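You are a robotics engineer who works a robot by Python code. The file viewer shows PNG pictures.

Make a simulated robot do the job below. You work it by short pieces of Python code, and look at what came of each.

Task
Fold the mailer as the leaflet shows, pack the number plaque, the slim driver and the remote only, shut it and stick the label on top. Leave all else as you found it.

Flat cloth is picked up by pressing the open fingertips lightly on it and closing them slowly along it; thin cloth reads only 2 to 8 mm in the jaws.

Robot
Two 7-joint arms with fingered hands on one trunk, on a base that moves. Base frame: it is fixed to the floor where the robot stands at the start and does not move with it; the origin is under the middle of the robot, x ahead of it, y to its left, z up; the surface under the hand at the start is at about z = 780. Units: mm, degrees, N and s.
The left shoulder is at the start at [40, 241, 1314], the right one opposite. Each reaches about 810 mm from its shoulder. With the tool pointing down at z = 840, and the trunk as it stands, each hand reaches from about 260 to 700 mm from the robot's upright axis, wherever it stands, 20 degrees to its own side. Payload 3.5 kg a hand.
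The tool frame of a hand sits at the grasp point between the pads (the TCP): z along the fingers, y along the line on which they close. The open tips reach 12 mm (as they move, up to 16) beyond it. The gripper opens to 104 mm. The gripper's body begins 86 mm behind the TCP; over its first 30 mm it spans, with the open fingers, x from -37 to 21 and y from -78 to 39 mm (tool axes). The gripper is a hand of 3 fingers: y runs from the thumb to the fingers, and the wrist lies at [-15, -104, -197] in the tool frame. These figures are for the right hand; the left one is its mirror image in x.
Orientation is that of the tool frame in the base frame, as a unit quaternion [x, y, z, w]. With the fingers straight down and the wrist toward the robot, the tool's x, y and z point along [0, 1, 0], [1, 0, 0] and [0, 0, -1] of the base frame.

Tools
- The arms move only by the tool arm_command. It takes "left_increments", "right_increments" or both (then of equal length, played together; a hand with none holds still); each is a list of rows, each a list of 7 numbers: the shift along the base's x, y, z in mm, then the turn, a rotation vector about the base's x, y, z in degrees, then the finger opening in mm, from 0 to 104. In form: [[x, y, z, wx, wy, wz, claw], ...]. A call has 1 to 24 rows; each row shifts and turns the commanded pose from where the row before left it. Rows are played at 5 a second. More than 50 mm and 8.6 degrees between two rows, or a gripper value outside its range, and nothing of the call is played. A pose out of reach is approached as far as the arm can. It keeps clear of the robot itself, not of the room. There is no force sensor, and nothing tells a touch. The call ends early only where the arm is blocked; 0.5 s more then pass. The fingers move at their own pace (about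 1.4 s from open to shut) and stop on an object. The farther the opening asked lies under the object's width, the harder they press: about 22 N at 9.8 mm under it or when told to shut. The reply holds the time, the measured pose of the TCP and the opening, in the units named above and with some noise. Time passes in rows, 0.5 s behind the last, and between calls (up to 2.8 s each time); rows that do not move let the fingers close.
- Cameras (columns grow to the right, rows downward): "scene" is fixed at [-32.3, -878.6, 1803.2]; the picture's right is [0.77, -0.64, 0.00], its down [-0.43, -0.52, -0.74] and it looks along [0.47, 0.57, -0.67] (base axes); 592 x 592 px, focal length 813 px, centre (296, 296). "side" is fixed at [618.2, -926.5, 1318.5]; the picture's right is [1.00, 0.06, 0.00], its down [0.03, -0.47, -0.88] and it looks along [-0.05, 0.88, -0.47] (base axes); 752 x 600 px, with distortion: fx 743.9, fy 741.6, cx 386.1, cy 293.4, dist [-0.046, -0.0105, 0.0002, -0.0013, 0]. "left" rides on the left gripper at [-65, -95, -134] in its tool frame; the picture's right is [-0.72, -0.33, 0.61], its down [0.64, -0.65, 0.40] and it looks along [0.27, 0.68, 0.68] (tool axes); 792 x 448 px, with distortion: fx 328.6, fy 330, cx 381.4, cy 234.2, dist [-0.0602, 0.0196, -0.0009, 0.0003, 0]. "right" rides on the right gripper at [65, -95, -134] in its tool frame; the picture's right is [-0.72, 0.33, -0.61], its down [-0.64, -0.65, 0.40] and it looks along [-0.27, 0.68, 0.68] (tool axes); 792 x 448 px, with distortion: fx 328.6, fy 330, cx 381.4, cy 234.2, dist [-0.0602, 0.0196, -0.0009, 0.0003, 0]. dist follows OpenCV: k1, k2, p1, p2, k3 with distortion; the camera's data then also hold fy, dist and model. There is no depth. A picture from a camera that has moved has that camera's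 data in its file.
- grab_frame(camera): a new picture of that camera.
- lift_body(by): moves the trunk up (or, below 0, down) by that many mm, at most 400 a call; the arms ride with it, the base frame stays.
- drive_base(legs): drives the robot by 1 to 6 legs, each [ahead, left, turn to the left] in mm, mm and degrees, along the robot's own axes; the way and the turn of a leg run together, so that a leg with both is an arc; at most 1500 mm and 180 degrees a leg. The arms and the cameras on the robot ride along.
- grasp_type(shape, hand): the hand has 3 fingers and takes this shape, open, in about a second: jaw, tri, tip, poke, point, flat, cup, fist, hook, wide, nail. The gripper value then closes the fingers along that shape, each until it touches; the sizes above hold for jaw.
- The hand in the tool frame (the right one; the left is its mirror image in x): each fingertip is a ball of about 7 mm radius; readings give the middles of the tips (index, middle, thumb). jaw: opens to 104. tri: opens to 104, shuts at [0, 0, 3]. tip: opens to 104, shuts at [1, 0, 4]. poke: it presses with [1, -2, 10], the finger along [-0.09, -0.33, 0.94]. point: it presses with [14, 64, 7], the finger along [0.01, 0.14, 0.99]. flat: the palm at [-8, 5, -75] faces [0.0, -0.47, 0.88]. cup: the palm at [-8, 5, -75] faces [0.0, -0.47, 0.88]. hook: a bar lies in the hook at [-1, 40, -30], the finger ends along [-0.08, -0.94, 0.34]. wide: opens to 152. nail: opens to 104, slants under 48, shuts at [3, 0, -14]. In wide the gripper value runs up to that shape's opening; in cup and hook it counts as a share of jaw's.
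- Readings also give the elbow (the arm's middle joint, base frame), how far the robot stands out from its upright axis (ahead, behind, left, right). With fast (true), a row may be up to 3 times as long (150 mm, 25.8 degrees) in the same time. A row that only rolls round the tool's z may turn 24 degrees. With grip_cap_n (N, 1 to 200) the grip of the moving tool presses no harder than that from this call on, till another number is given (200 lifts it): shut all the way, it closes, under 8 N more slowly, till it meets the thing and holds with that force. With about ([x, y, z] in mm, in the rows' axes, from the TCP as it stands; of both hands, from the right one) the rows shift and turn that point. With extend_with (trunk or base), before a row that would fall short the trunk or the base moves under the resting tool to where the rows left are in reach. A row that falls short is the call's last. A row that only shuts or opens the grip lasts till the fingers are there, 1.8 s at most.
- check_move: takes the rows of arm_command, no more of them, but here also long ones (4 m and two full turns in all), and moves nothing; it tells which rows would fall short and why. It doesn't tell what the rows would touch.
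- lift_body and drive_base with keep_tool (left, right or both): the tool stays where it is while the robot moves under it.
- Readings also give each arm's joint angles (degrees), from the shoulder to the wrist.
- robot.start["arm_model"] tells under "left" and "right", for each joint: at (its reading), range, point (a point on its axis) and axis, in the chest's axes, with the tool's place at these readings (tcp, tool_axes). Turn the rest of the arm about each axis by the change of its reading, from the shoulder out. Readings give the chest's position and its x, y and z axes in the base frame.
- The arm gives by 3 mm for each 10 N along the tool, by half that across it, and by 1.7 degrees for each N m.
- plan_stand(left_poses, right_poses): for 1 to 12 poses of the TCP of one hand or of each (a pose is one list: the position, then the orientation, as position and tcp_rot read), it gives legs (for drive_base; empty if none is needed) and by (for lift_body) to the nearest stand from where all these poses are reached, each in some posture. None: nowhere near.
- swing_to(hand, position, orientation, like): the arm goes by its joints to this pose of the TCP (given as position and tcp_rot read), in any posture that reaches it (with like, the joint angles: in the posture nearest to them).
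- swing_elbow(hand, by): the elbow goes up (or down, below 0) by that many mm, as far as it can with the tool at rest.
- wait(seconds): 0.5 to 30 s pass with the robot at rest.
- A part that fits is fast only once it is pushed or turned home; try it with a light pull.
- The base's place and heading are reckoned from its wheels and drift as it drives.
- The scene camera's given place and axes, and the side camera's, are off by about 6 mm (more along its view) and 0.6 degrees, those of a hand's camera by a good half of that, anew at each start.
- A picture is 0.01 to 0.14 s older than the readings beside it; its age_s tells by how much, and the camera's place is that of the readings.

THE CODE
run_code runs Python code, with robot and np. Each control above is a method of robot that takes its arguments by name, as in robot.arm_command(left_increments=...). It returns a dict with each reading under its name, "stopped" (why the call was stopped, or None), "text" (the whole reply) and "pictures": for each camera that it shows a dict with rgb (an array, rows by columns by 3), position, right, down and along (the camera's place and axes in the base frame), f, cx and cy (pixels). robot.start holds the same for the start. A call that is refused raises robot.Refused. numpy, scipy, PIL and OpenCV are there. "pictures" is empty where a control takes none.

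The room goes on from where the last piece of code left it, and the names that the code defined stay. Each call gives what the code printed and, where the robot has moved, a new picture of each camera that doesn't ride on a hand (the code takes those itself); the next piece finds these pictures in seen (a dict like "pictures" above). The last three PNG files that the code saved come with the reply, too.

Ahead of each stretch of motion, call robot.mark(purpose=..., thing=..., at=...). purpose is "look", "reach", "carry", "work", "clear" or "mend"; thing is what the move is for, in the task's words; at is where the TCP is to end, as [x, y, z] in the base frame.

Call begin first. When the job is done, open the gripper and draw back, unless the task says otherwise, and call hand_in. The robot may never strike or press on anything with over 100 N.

Request:
begin()

```text
The code runs in /workdir/runs/start0.
t: 0.0
left_position: [470.2, -46.1, 1132.3]
left_tcp_rot: [0.708, 0.706, 0.0, 0.0]
left_gripper_width: 103.5
left_shape: jaw
left_fingertips: [[-5.8, 57.7, 3.1], [11.4, 58.4, 4.7], [-0.2, -59.0, 2.2]]
left_joint angles: [57.0, -8.5, -48.5, 98.0, 7.7, -115.2, 52.0]
left_elbow: [290.2, 177.4, 1157.5]
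right_position: [382.1, -448.1, 911.5]
right_tcp_rot: [0.707, 0.707, 0.0, 0.001]
right_gripper_width: 103.6
right_shape: jaw
right_fingertips: [[5.7, 58.6, 2.9], [-11.5, 59.2, 3.8], [0.0, -59.2, 2.6]]
right_joint angles: [-8.7, 83.7, -24.7, 109.0, 36.0, -28.1, 51.3]
right_elbow: [60.0, -538.6, 1261.8]
trunk travel left (down, up): [-409.0, 345.0]
robot x, y, heading: [1.4, -3.0, 0.1]
stands out: [547.0, 240.0, 300.0, 603.0]
chest position: [20.0, -1.8, 1315.1]
chest axes: [[0.9984, 0.0, -0.0569], [0.0, 1.0, 0.0], [0.0569, 0.0, 0.9984]]
at 0 s; pictures: scene, side
```

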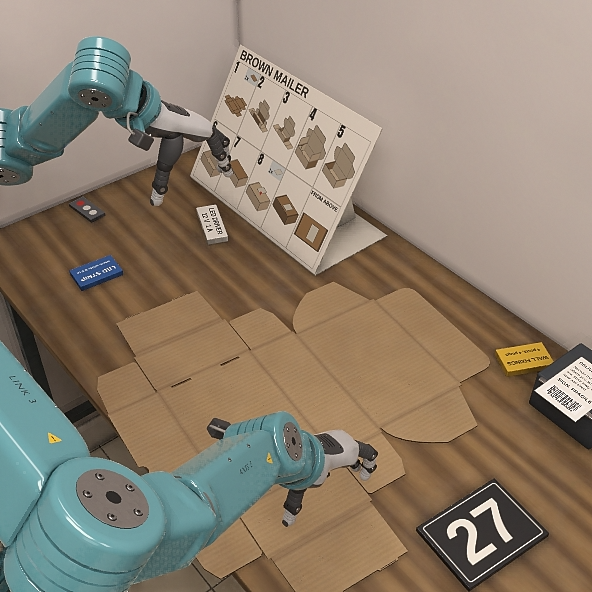

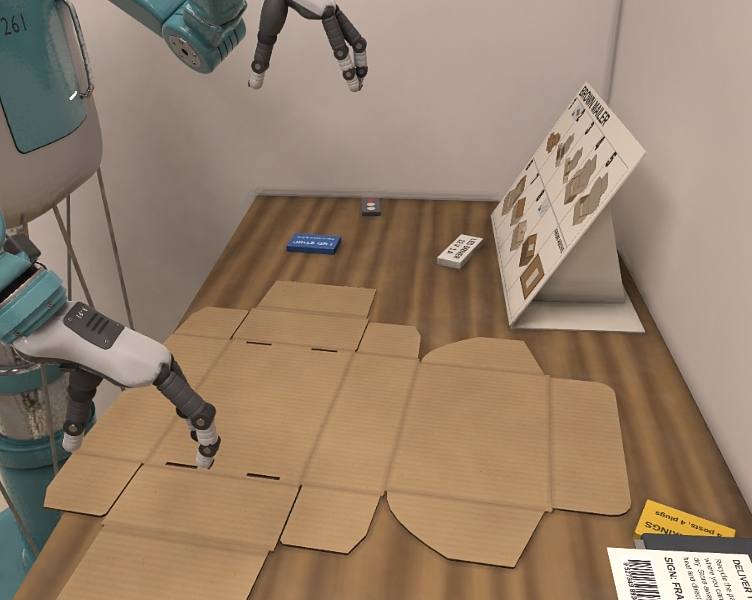

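```python
from PIL import Image
import cv2, json
print(robot.start.keys())
print(robot.start['arm_model'])
P0={}
for c in ['left','right','scene','side']:
    r=robot.grab_frame(camera=c)
    P0[c]=r['pictures'][c]
    print(c,{k:v for k,v in P0[c].items() if k!='rgb'})
def up(im,box,s):
    x0,y0,x1,y1=box
    return cv2.resize(im[y0:y1,x0:x1],None,fx=s,fy=s,interpolation=cv2.INTER_CUBIC)
Image.fromarray(up(P0['left']['rgb'],(0,0,792,448),2)).save('left.png')
Image.fromarray(up(P0['right']['rgb'],(0,0,792,448),2)).save('right.png')
Image.fromarray(up(P0['scene']['rgb'],(180,30,400,290),5)).save('leaf.png')
```

```text
dict_keys(['stopped', 'text', 't', 'left_position', 'left_tcp_rot', 'left_gripper_width', 'left_shape', 'left_fingertips', 'left_joint angles', 'left_elbow', 'right_position', 'right_tcp_rot', 'right_gripper_width', 'right_shape', 'right_fingertips', 'right_joint angles', 'right_elbow', 'trunk travel left (down, up)', 'robot x, y, heading', 'stands out', 'chest position', 'chest axes', 'pictures', 'arm_model'])
{'left': {'at': [56.95, -8.52, -48.51, 97.97, 7.7, -115.17, 51.99], 'range': [[-66.0, 170.0], [-23.0, 147.0], [-147.0, 147.0], [2.0, 144.0], [-164.0, 164.0], [-115.0, 115.0], [-172.0, 172.0]], 'point': [[20.0, 173.5, 0.0], [20.0, 240.5, 0.0], [95.0, 227.1, -48.8], [277.7, 174.6, -145.0], [315.8, 103.9, -96.9], [344.3, -31.1, 32.8], [379.9, -31.1, -9.2]], 'axis': [[0.0, -1.0, 0.0], [0.5453, 0.0, 0.8382], [-0.829, 0.1481, 0.5393], [-0.4907, -0.6552, -0.5744], [-0.1507, 0.7131, -0.6847], [-0.6013, -0.6158, -0.5091], [-0.6462, -0.0001, 0.7632]], 'slides': [False, False, False, False, False, False, False], 'tcp': [459.8, -46.2, -158.2], 'tool_axes': [[-0.0001, 1.0, 0.0001], [0.9984, 0.0, 0.0568], [0.0568, 0.0001, -0.9984]]}, 'right': {'at': [-8.74, 83.69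, -24.71, 109.04, 36.02, -28.09, 51.35], 'range': [[-66.0, 170.0], [-23.0, 147.0], [-147.0, 147.0], [2.0, 144.0], [-164.0, 164.0], [-115.0, 115.0], [-172.0, 172.0]], 'point': [[20.0, -173.5, 0.0], [20.0, -240.5, 0.0], [18.5, -330.5, -9.8], [38.9, -539.0, -48.5], [117.1, -532.8, -99.7], [267.5, -463.1, -191.2], [303.1, -463.1, -233.1]], 'axis': [[0.0, -1.0, 0.0], [-0.9884, 0.0, 0.1519], [-0.0167, -0.9939, -0.1087], [0.5504, -0.0999, 0.8289], [0.7945, 0.3678, -0.4832], [0.596, -0.6245, 0.5047], [0.6462, 0.0, -0.7631]], 'slides': [False, False, False, False, False, False, False], 'tcp': [383.0, -448.0, -382.2], 'tool_axes': [[-0.0001, 1.0, -0.0001], [0.9984, 0.0001, 0.0568], [0.0568, 0.0, -0.9984]]}}
left {'position': array([ 374.9, -112.1, 1265.2]), 'right': array([-0.3261, -0.7201, -0.6124]), 'down': array([-0.6532,  0.6399, -0.4046]), 'along': array([ 0.6833,  0.2681, -0.6791]), 'f': 328.6, 'cx': 381.4, 'cy': 234.2, 'fy': 330.0, 'dist': array([-0.0602,  0.0196, -0.0009,  0.0003,  0.    ]), 'model': 'radial', 'age_s': 0.04}
right {'position': array([ 285.3, -382.8, 1045. ]), 'right': array([ 0.326 , -0.7202,  0.6124]), 'down': array([-0.6529, -0.64  , -0.4051]), 'along': array([ 0.6837, -0.2677, -0.6789]), 'f': 328.6, 'cx': 381.4, 'cy': 234.2, 'fy': 330.0, 'dist': array([-0.0602,  0.0196, -0.0009,  0.0003,  0.    ]), 'model': 'radial', 'age_s': 0.03}
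scene {'position': array([ -32.3, -878.6, 1803.2]), 'right': array([ 0.769 , -0.6392,  0.    ]), 'down': array([-0.4308, -0.5182, -0.7388]), 'along': array([ 0.4723,  0.5682, -0.6739]), 'f': 813.3, 'cx': 296.0, 'cy': 296.0, 'age_s': 0.039}
side {'position': array([ 618.2, -926.5, 1318.5]), 'right': array([0.9984, 0.0563, 0.    ]), 'down': array([ 0.0263, -0.4664, -0.8842]), 'along': array([-0.0498,  0.8828, -0.4671]), 'f': 743.9, 'cx': 386.1, 'cy': 293.4, 'fy': 741.6, 'dist': array([-0.046 , -0.0105,  0.0002, -0.0013,  0.    ]), 'model': 'radial', 'age_s': 0.022}
at 0 s; pictures: left.png, right.png, leaf.png
```

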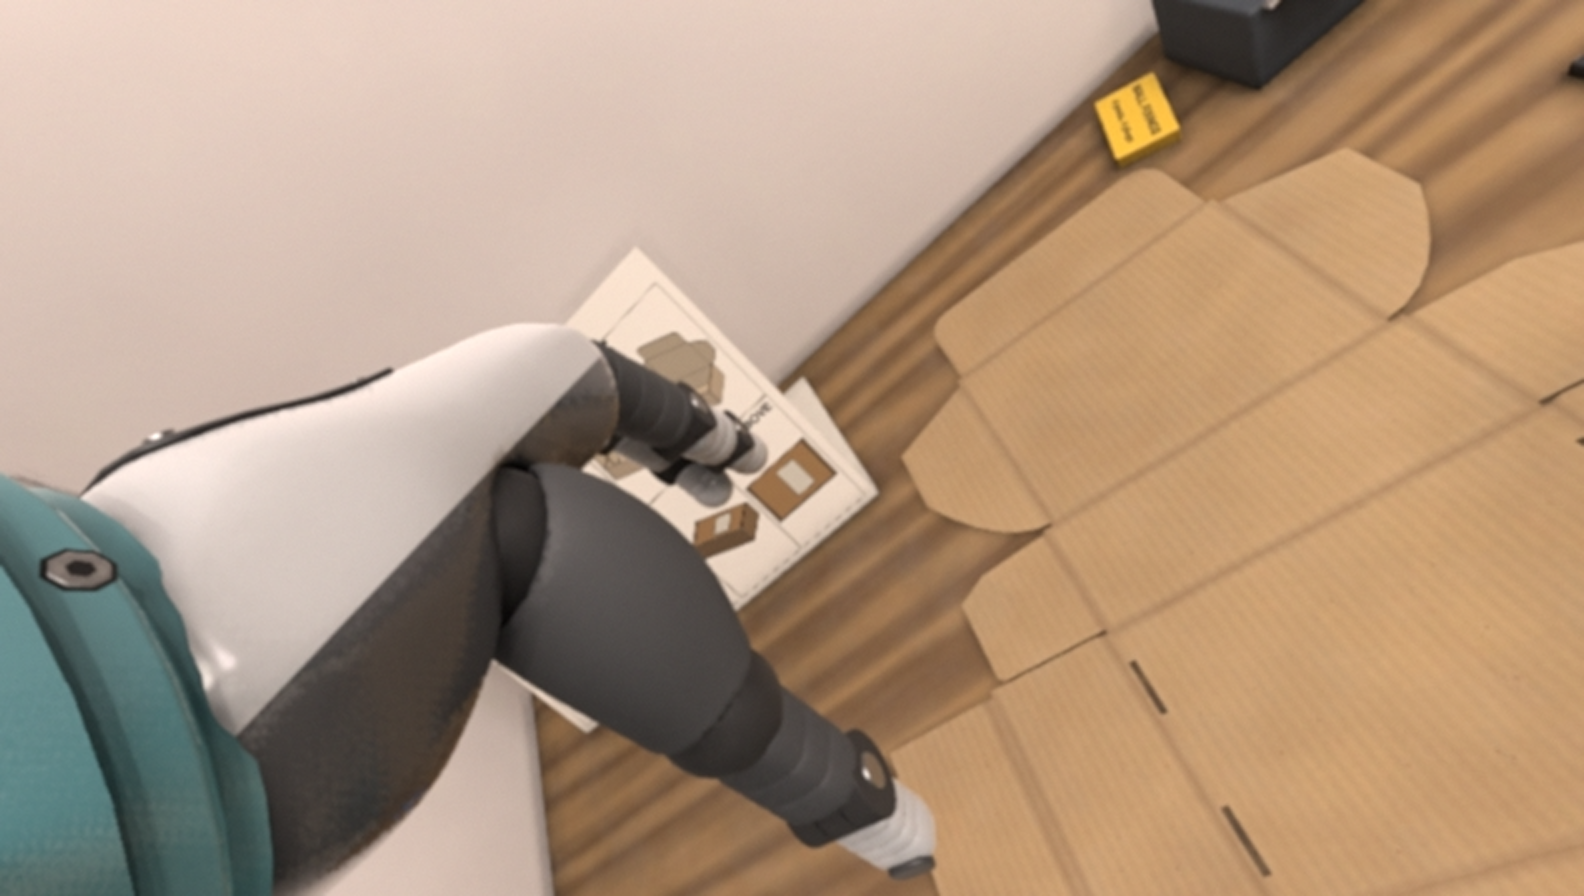

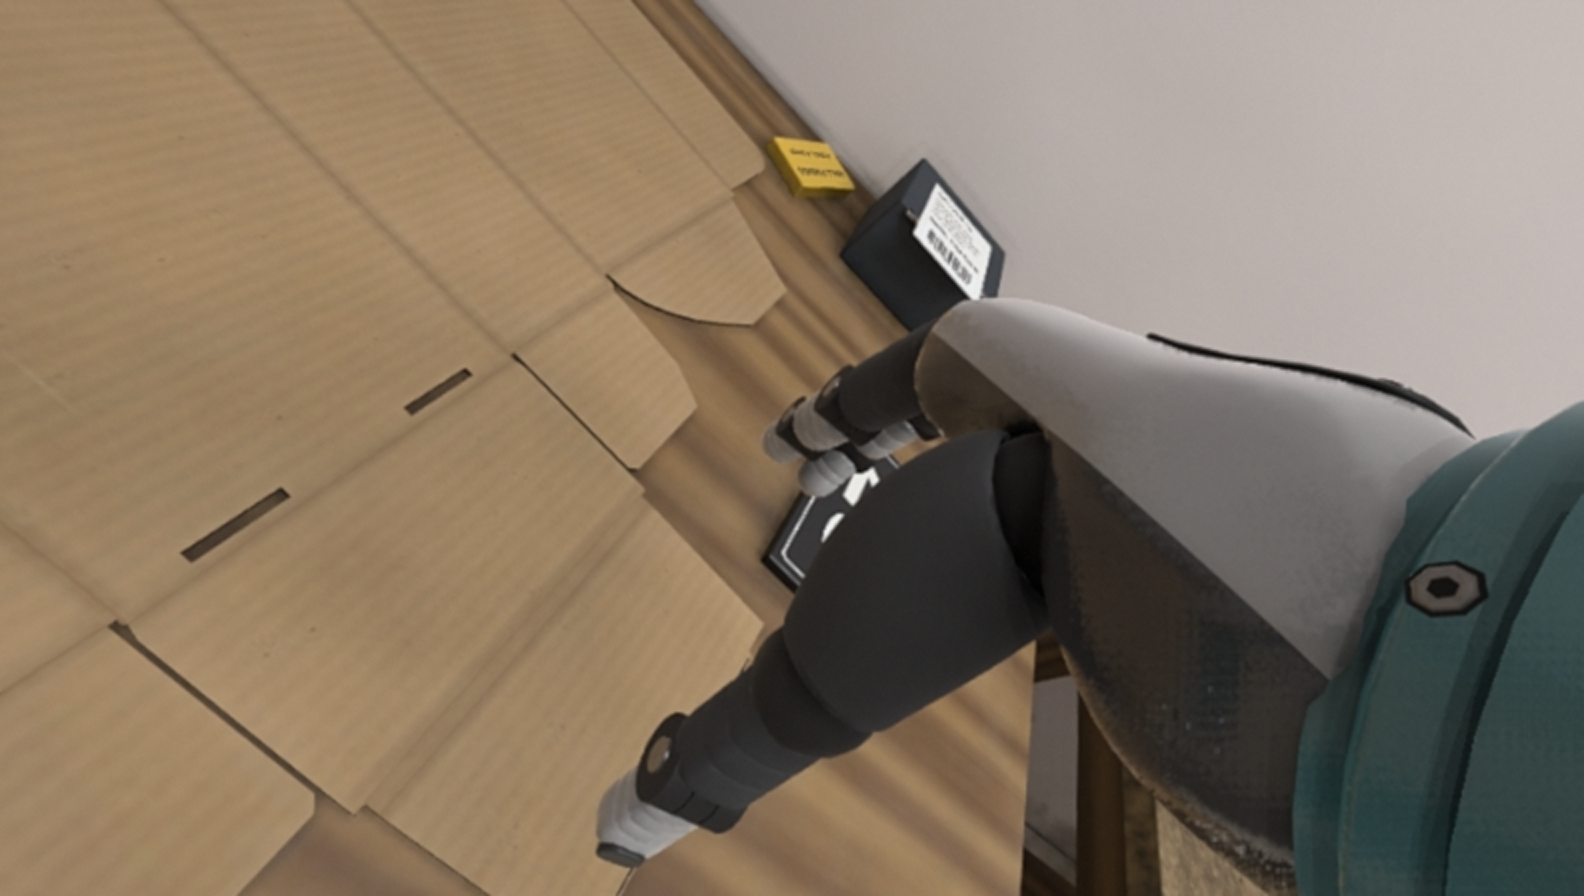

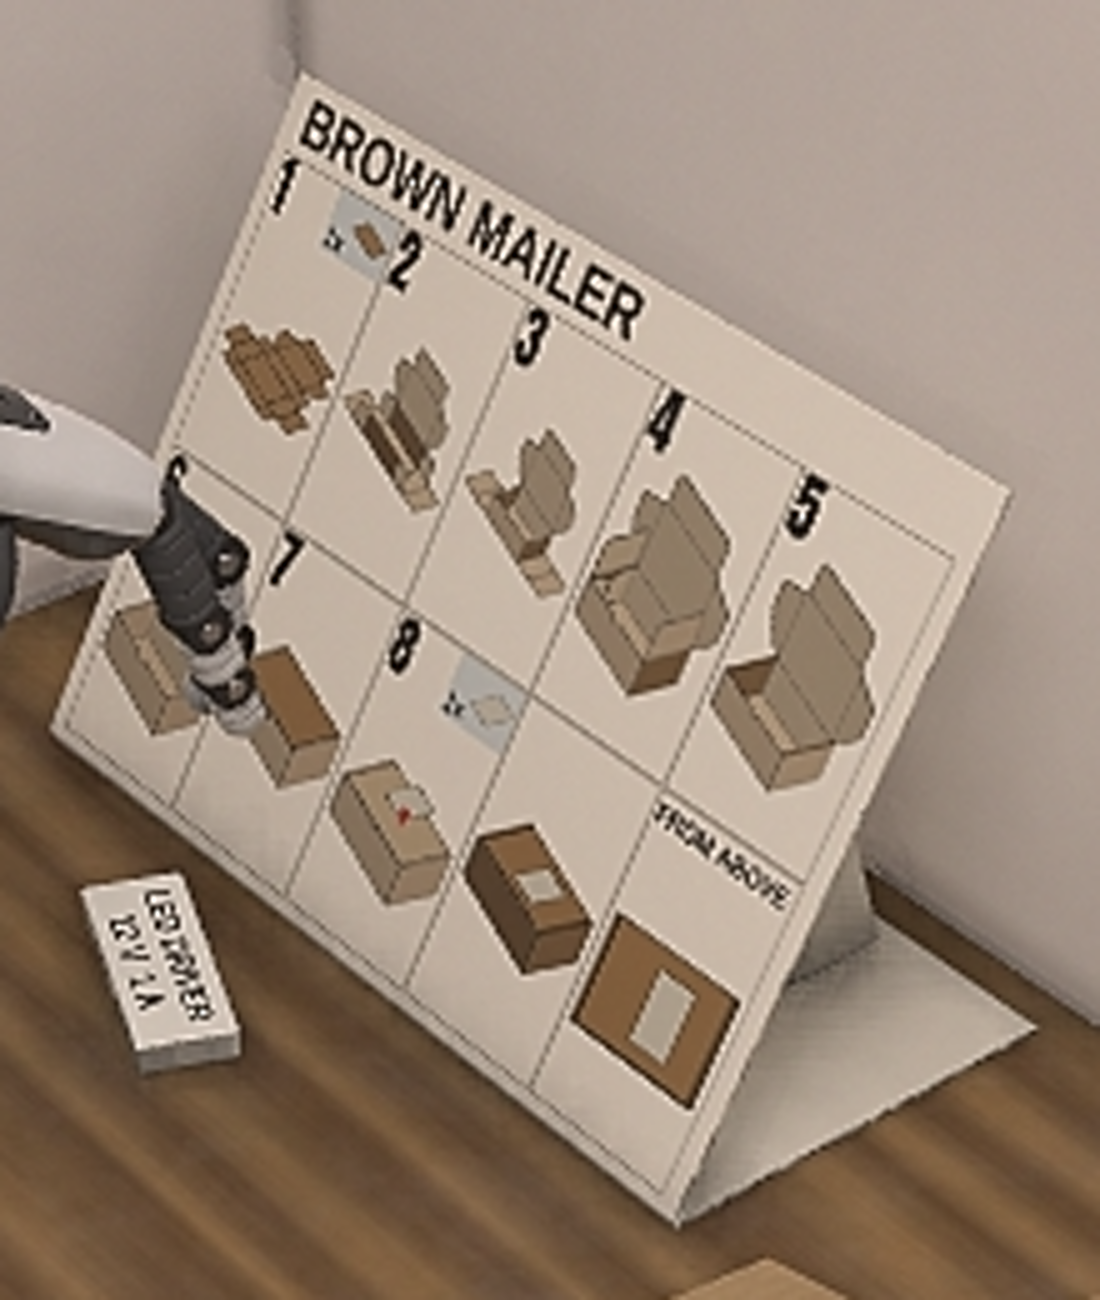

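```python
from scipy.spatial.transform import Rotation as Rot
def camK(c):
    K=np.array([[c['f'],0,c['cx']],[0,c.get('fy',c['f']),c['cy']],[0,0,1.]])
    d=np.array(c.get('dist',np.zeros(5)),float)
    return K,d
def camR(c):
    R=np.array([c['right'],c['down'],c['along']],float)
    u,s,vt=np.linalg.svd(R); return u@vt
def proj(c,P):
    P=np.asarray(P,float); sh=P.shape[:-1]
    X=(P.reshape(-1,3)-np.array(c['position']))@camR(c).T
    K,d=camK(c)
    z=np.where(X[:,2]>1,X[:,2],np.nan)
    x=X[:,0]/z;y=X[:,1]/z;r2=x*x+y*y
    r2=np.where(r2>3.5,np.nan,r2)
    f=1+d[0]*r2+d[1]*r2**2+d[4]*r2**3
    xd=x*f+2*d[2]*x*y+d[3]*(r2+2*x*x); yd=y*f+d[2]*(r2+2*y*y)+2*d[3]*x*y
    return np.stack([K[0,0]*xd+K[0,2],K[1,1]*yd+K[1,2]],-1).reshape(sh+(2,))
def ray(c,uv):
    K,d=camK(c)
    p=cv2.undistortPointsIter(np.array(uv,float).reshape(-1,1,2),K,d,None,None,(3,100,1e-9)).reshape(-1,2)
    v=np.c_[p,np.ones(len(p))]@camR(c)
    v/=np.linalg.norm(v,axis=1)[:,None]
    return v[0] if np.ndim(uv)==1 else v
def bp(c,uv,z):
    v=ray(c,uv); o=np.array(c['position'])
    t=(z-o[2])/v[...,2]
    return o+v*t[...,None] if np.ndim(uv)>1 else o+v*t
def tri(obs):
    A=np.zeros((3,3));b=np.zeros(3)
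    for c,uv in obs:
        v=ray(c,uv);M=np.eye(3)-np.outer(v,v);A+=M;b+=M@np.array(c['position'])
    p=np.linalg.solve(A,b)
    return p,[np.round(proj(c,p)-uv,1) for c,uv in obs]
def top(c,z=783,xr=(200,1000),yr=(-800,600),s=1.0,grid=50):
    # picture: up = +x, left = +y
    xs=np.arange(xr[1],xr[0],-1/s); ys=np.arange(yr[1],yr[0],-1/s)
    X,Y=np.meshgrid(xs,ys,indexing='ij')
    uv=proj(c,np.stack([X,Y,np.full_like(X,z)],-1))
    uv=np.nan_to_num(uv,nan=-10).astype(np.float32)
    im=cv2.remap(c['rgb'],uv[...,0],uv[...,1],cv2.INTER_CUBIC)
    im=np.ascontiguousarray(im)
    if grid:
        for x in range(int(np.ceil(xr[0]/grid)*grid),int(xr[1]),grid):
            r=int(round((xr[1]-x)*s)); 
            for y in range(int(np.ceil(yr[0]/grid)*grid),int(yr[1]),grid):
                cc=int(round((yr[1]-y)*s)); cv2.drawMarker(im,(cc,r),(0,255,255),cv2.MARKER_CROSS,5,1)
            cv2.putText(im,str(x),(2,r+4),cv2.FONT_HERSHEY_SIMPLEX,0.4,(255,255,0),1)
        for y in range(int(np.ceil(yr[0]/grid)*grid),int(yr[1]),grid):
            cc=int(round((yr[1]-y)*s)); cv2.putText(im,str(y),(cc-14,12),cv2.FONT_HERSHEY_SIMPLEX,0.4,(255,255,0),1)
    return im
def save(im,n): Image.fromarray(im).save(n)
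save(top(P0['scene'],s=1.1),'a.png');save(top(P0['side'],s=1.1),'b.png');save(top(P0['left'],s=1.1),'c.png')
```

```text
at 0 s; pictures: a.png, b.png, c.png
```

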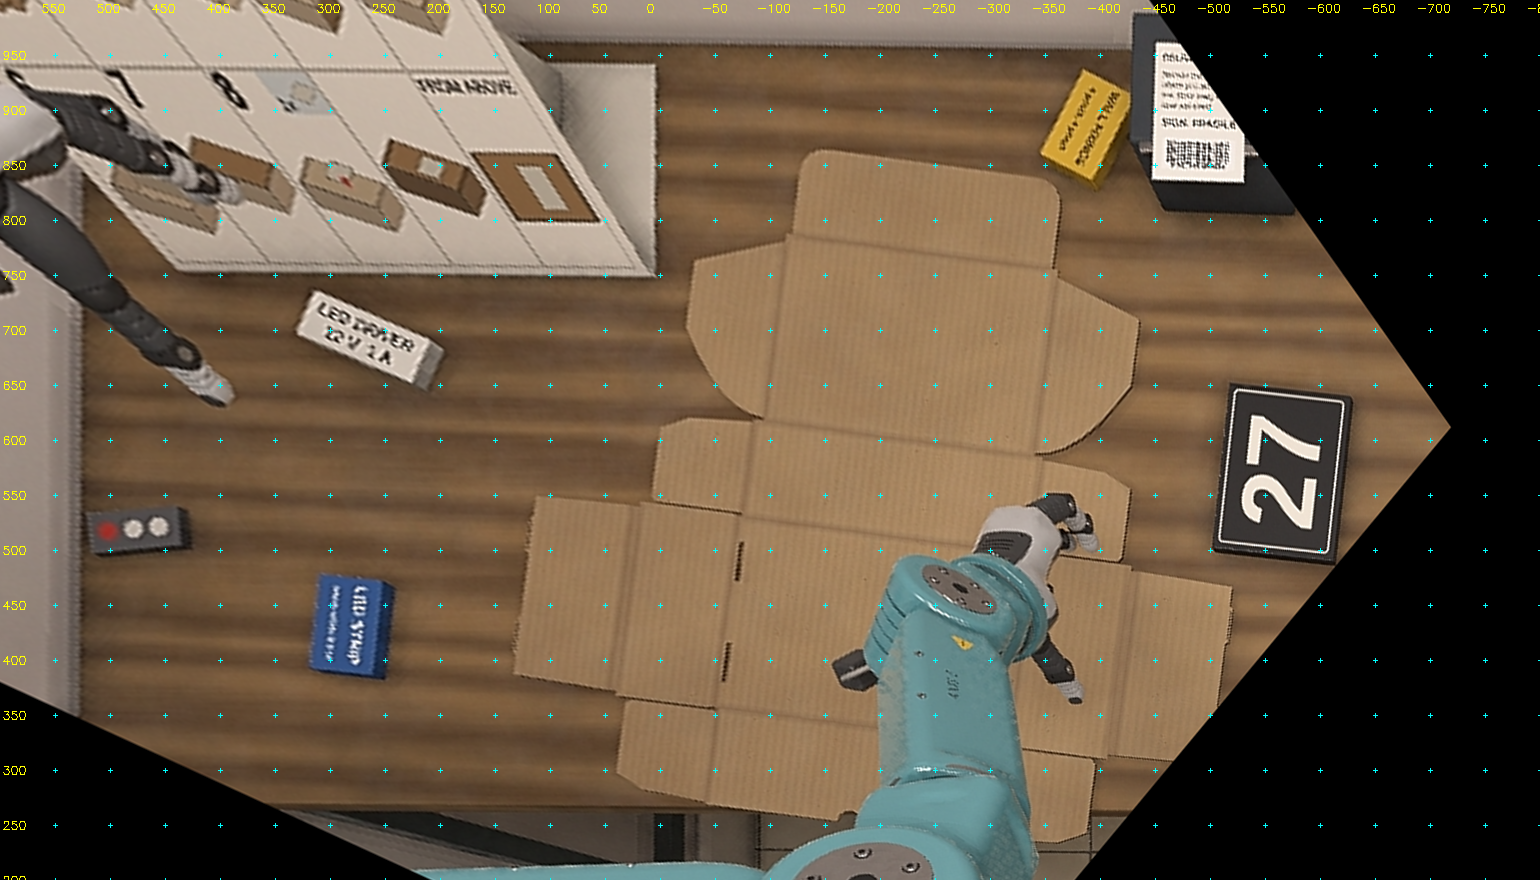

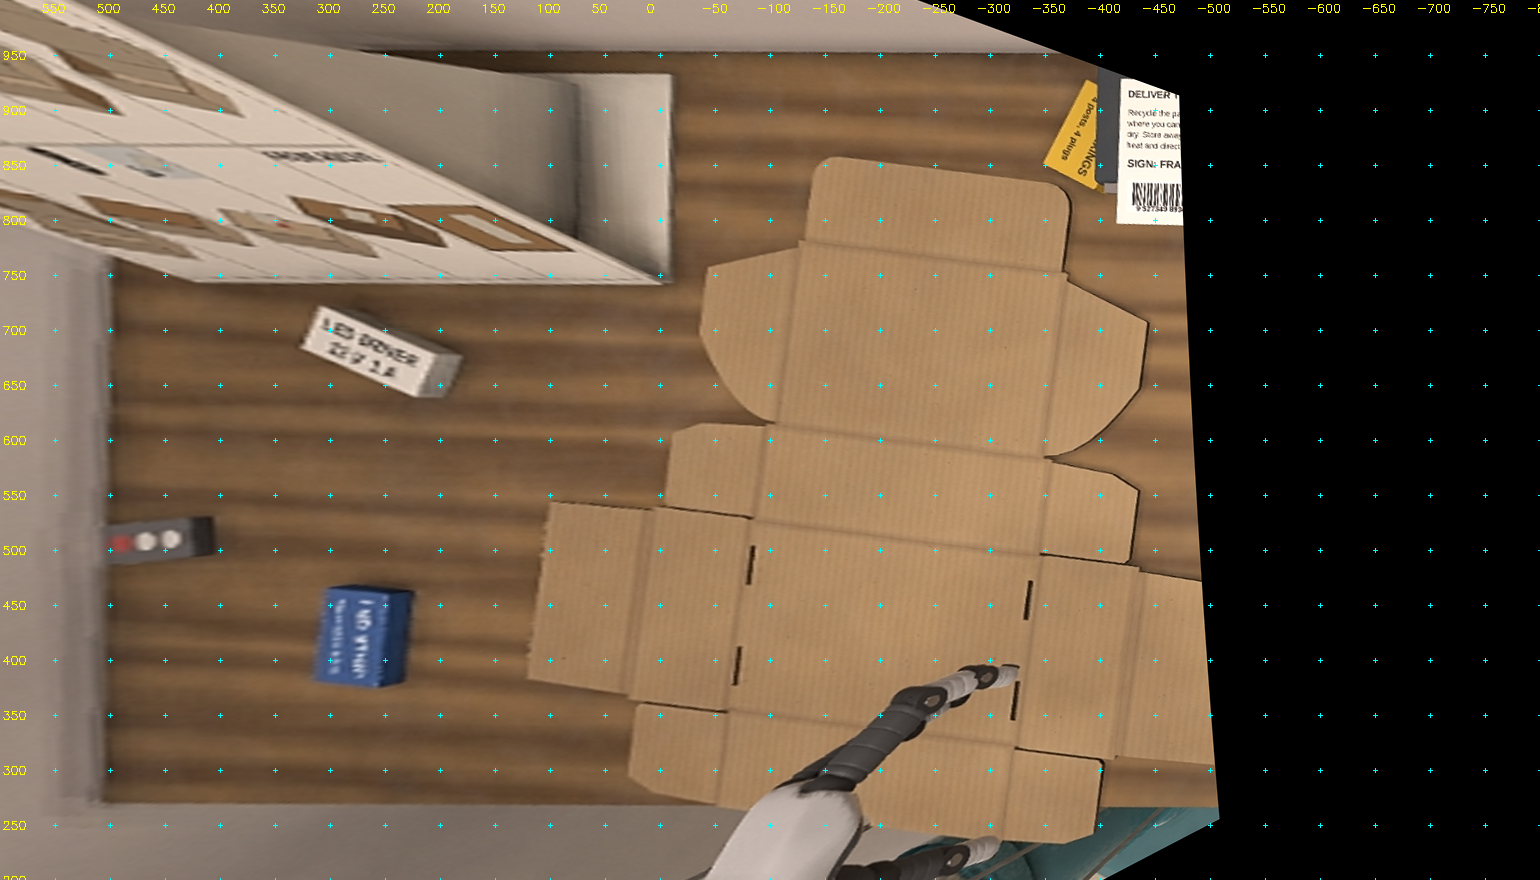

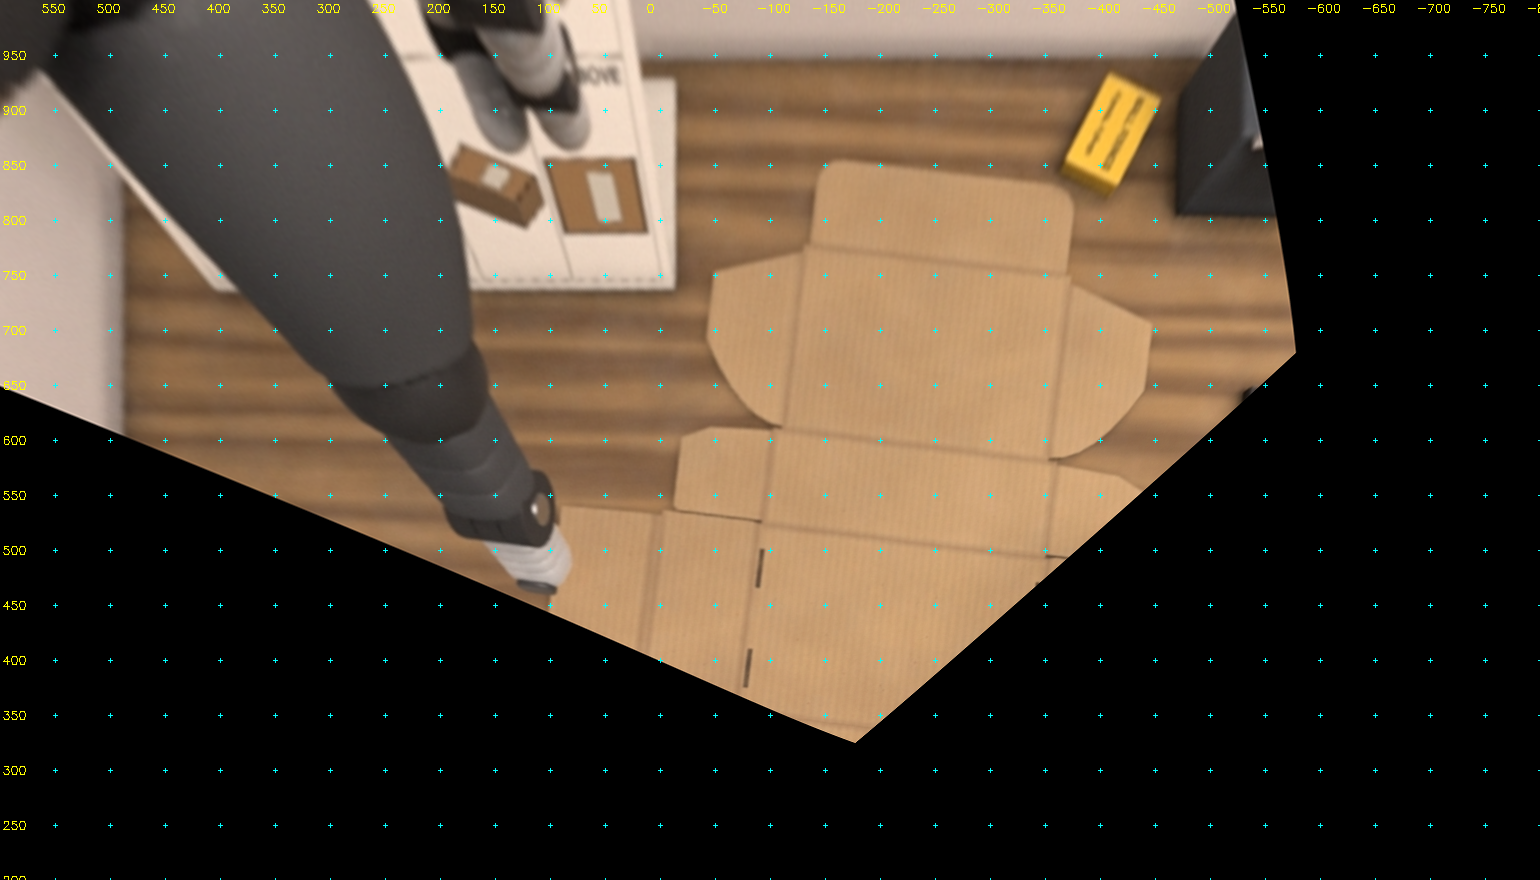

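```python
def grab(c,n=1):
    ims=[];
    for i in range(n):
        r=robot.grab_frame(camera=c); p=r['pictures'][c]; ims.append(p['rgb'].astype(float))
    p=dict(p); p['rgb']=np.clip(np.mean(ims,0)+.5,0,255).astype(np.uint8); p['t']=r.get('t')
    return p
A0={c:grab(c,6) for c in ['scene','side','left','right']}
print({c:A0[c]['t'] for c in A0})
src=np.float32([[180+302/5-.4,30+70/5-.4],[180+1013/5-.4,30+490/5-.4],[180+680/5-.4,30+1225/5-.4],[180+52/5-.4,30+728/5-.4]])
W,H=1600,1100
M=cv2.getPerspectiveTransform(src,np.float32([[0,0],[W,0],[W,H],[0,H]]))
save(cv2.warpPerspective(A0['scene']['rgb'],M,(W,H),flags=cv2.INTER_CUBIC),'a.png')
src=np.float32([[586,82],[646,152],[511,326],[491,217]])
M=cv2.getPerspectiveTransform(src,np.float32([[0,0],[W,0],[W,H],[0,H]]))
save(cv2.warpPerspective(A0['side']['rgb'],M,(W,H),flags=cv2.INTER_CUBIC),'b.png')
save(top(A0['right'],xr=(200,1000),yr=(-800,0),s=1.6),'c.png')
```

```text
{'scene': None, 'side': None, 'left': None, 'right': None}
at 0 s; pictures: a.png, b.png, c.png
```

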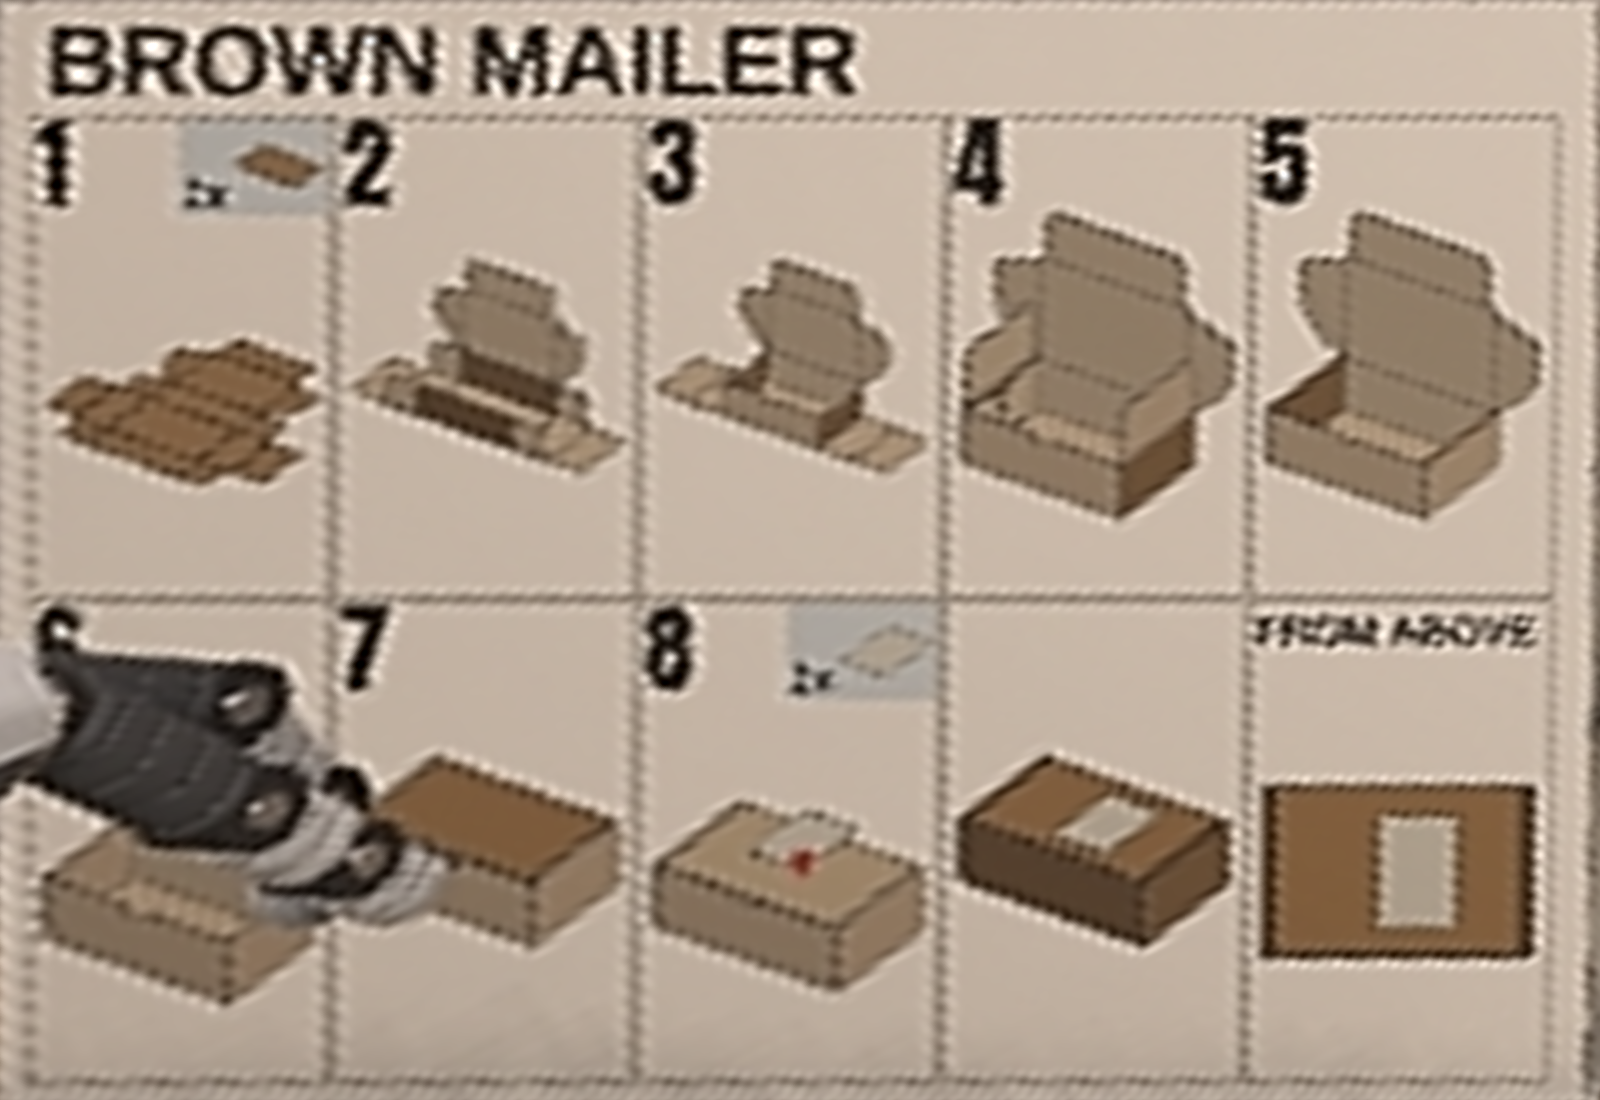

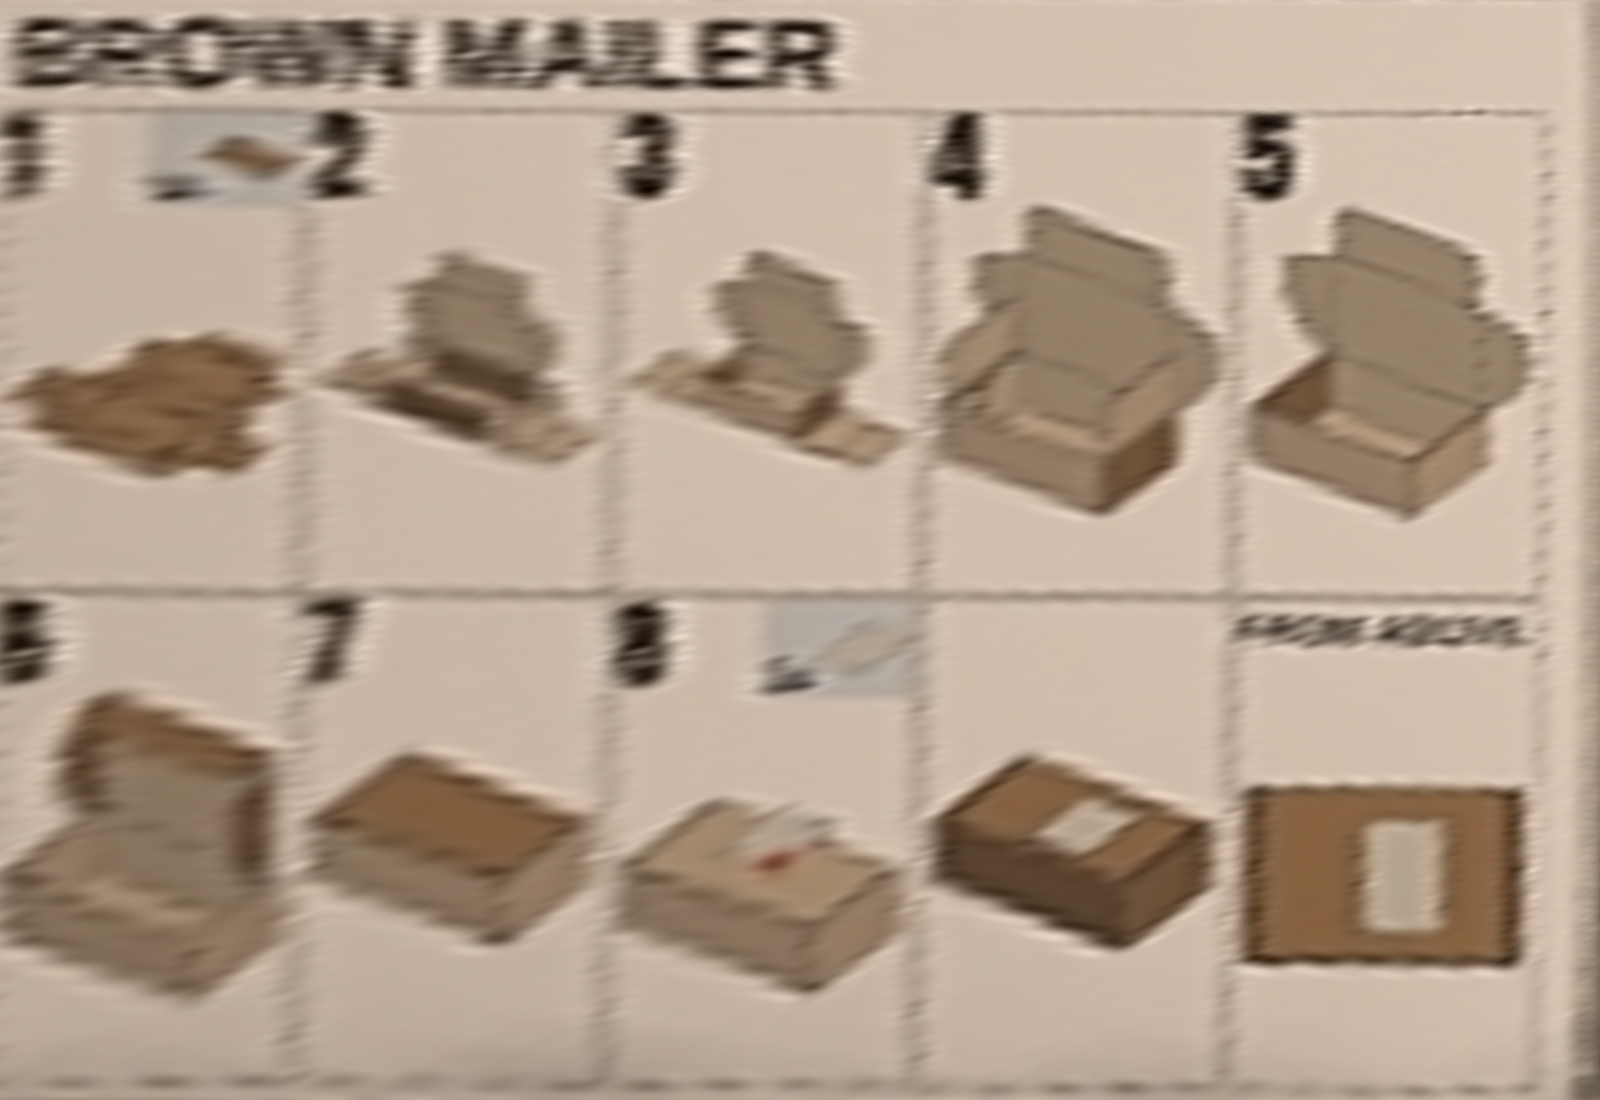

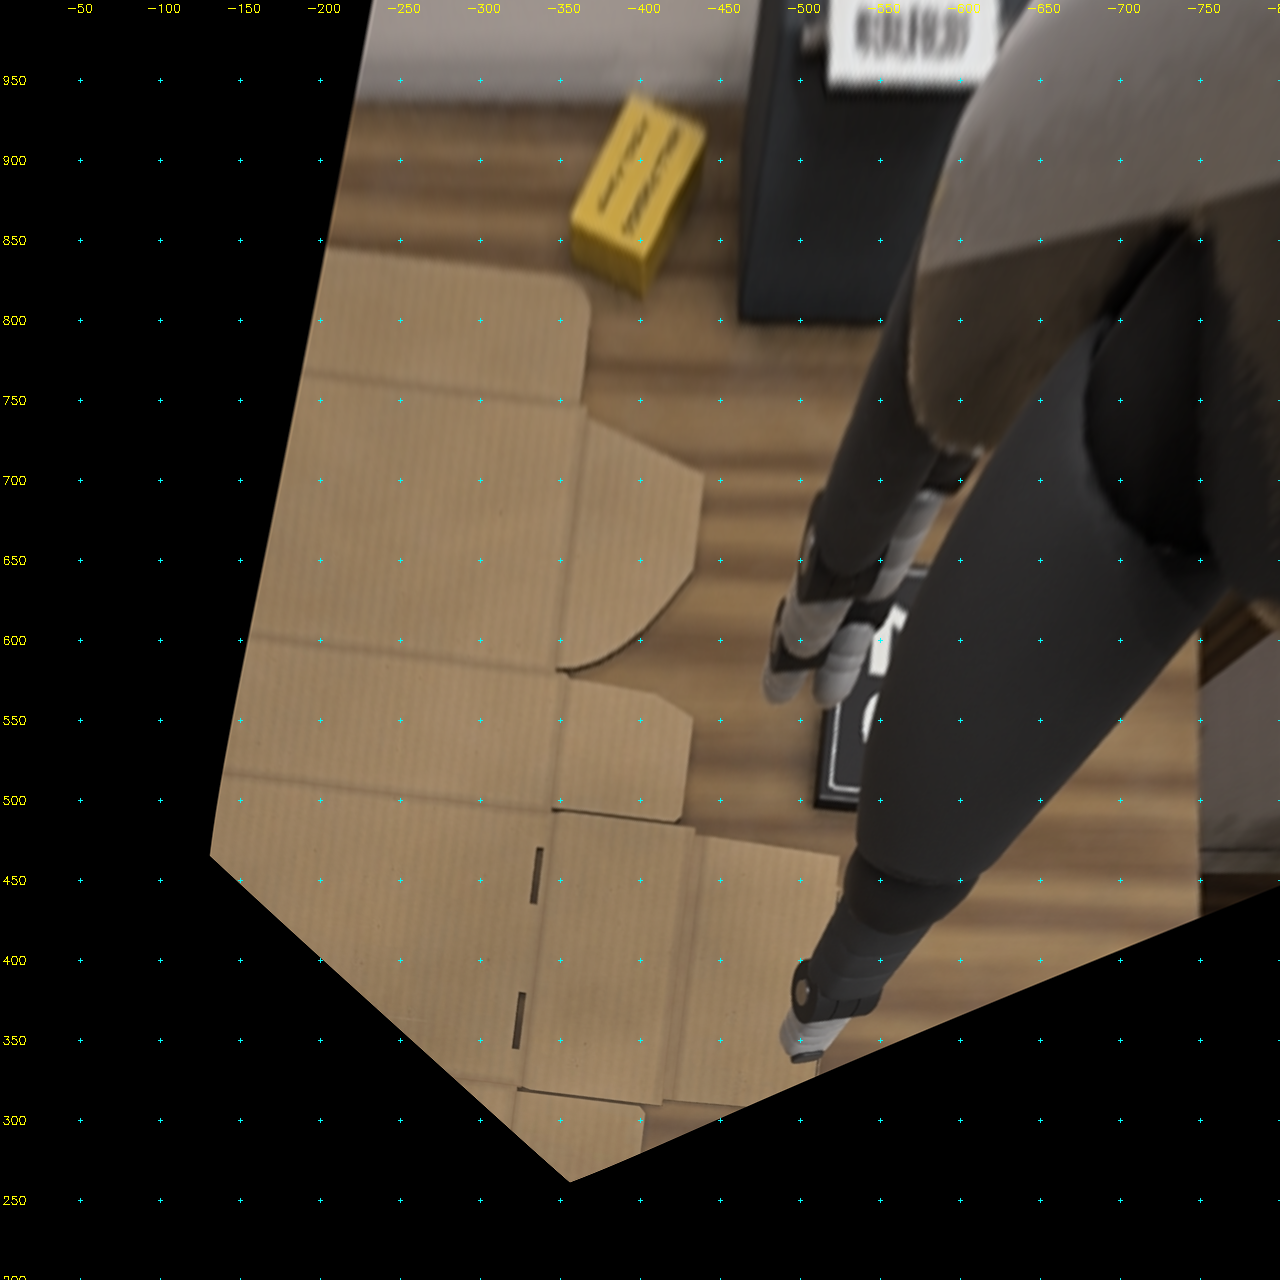

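```python
save(up(A0['side']['rgb'],(30,380,400,600),4),'a.png')
save(up(A0['side']['rgb'],(360,320,752,600),4),'b.png')
save(up(A0['side']['rgb'],(150,170,500,390),4),'c.png')
```

```text
at 0 s; pictures: a.png, b.png, c.png
```

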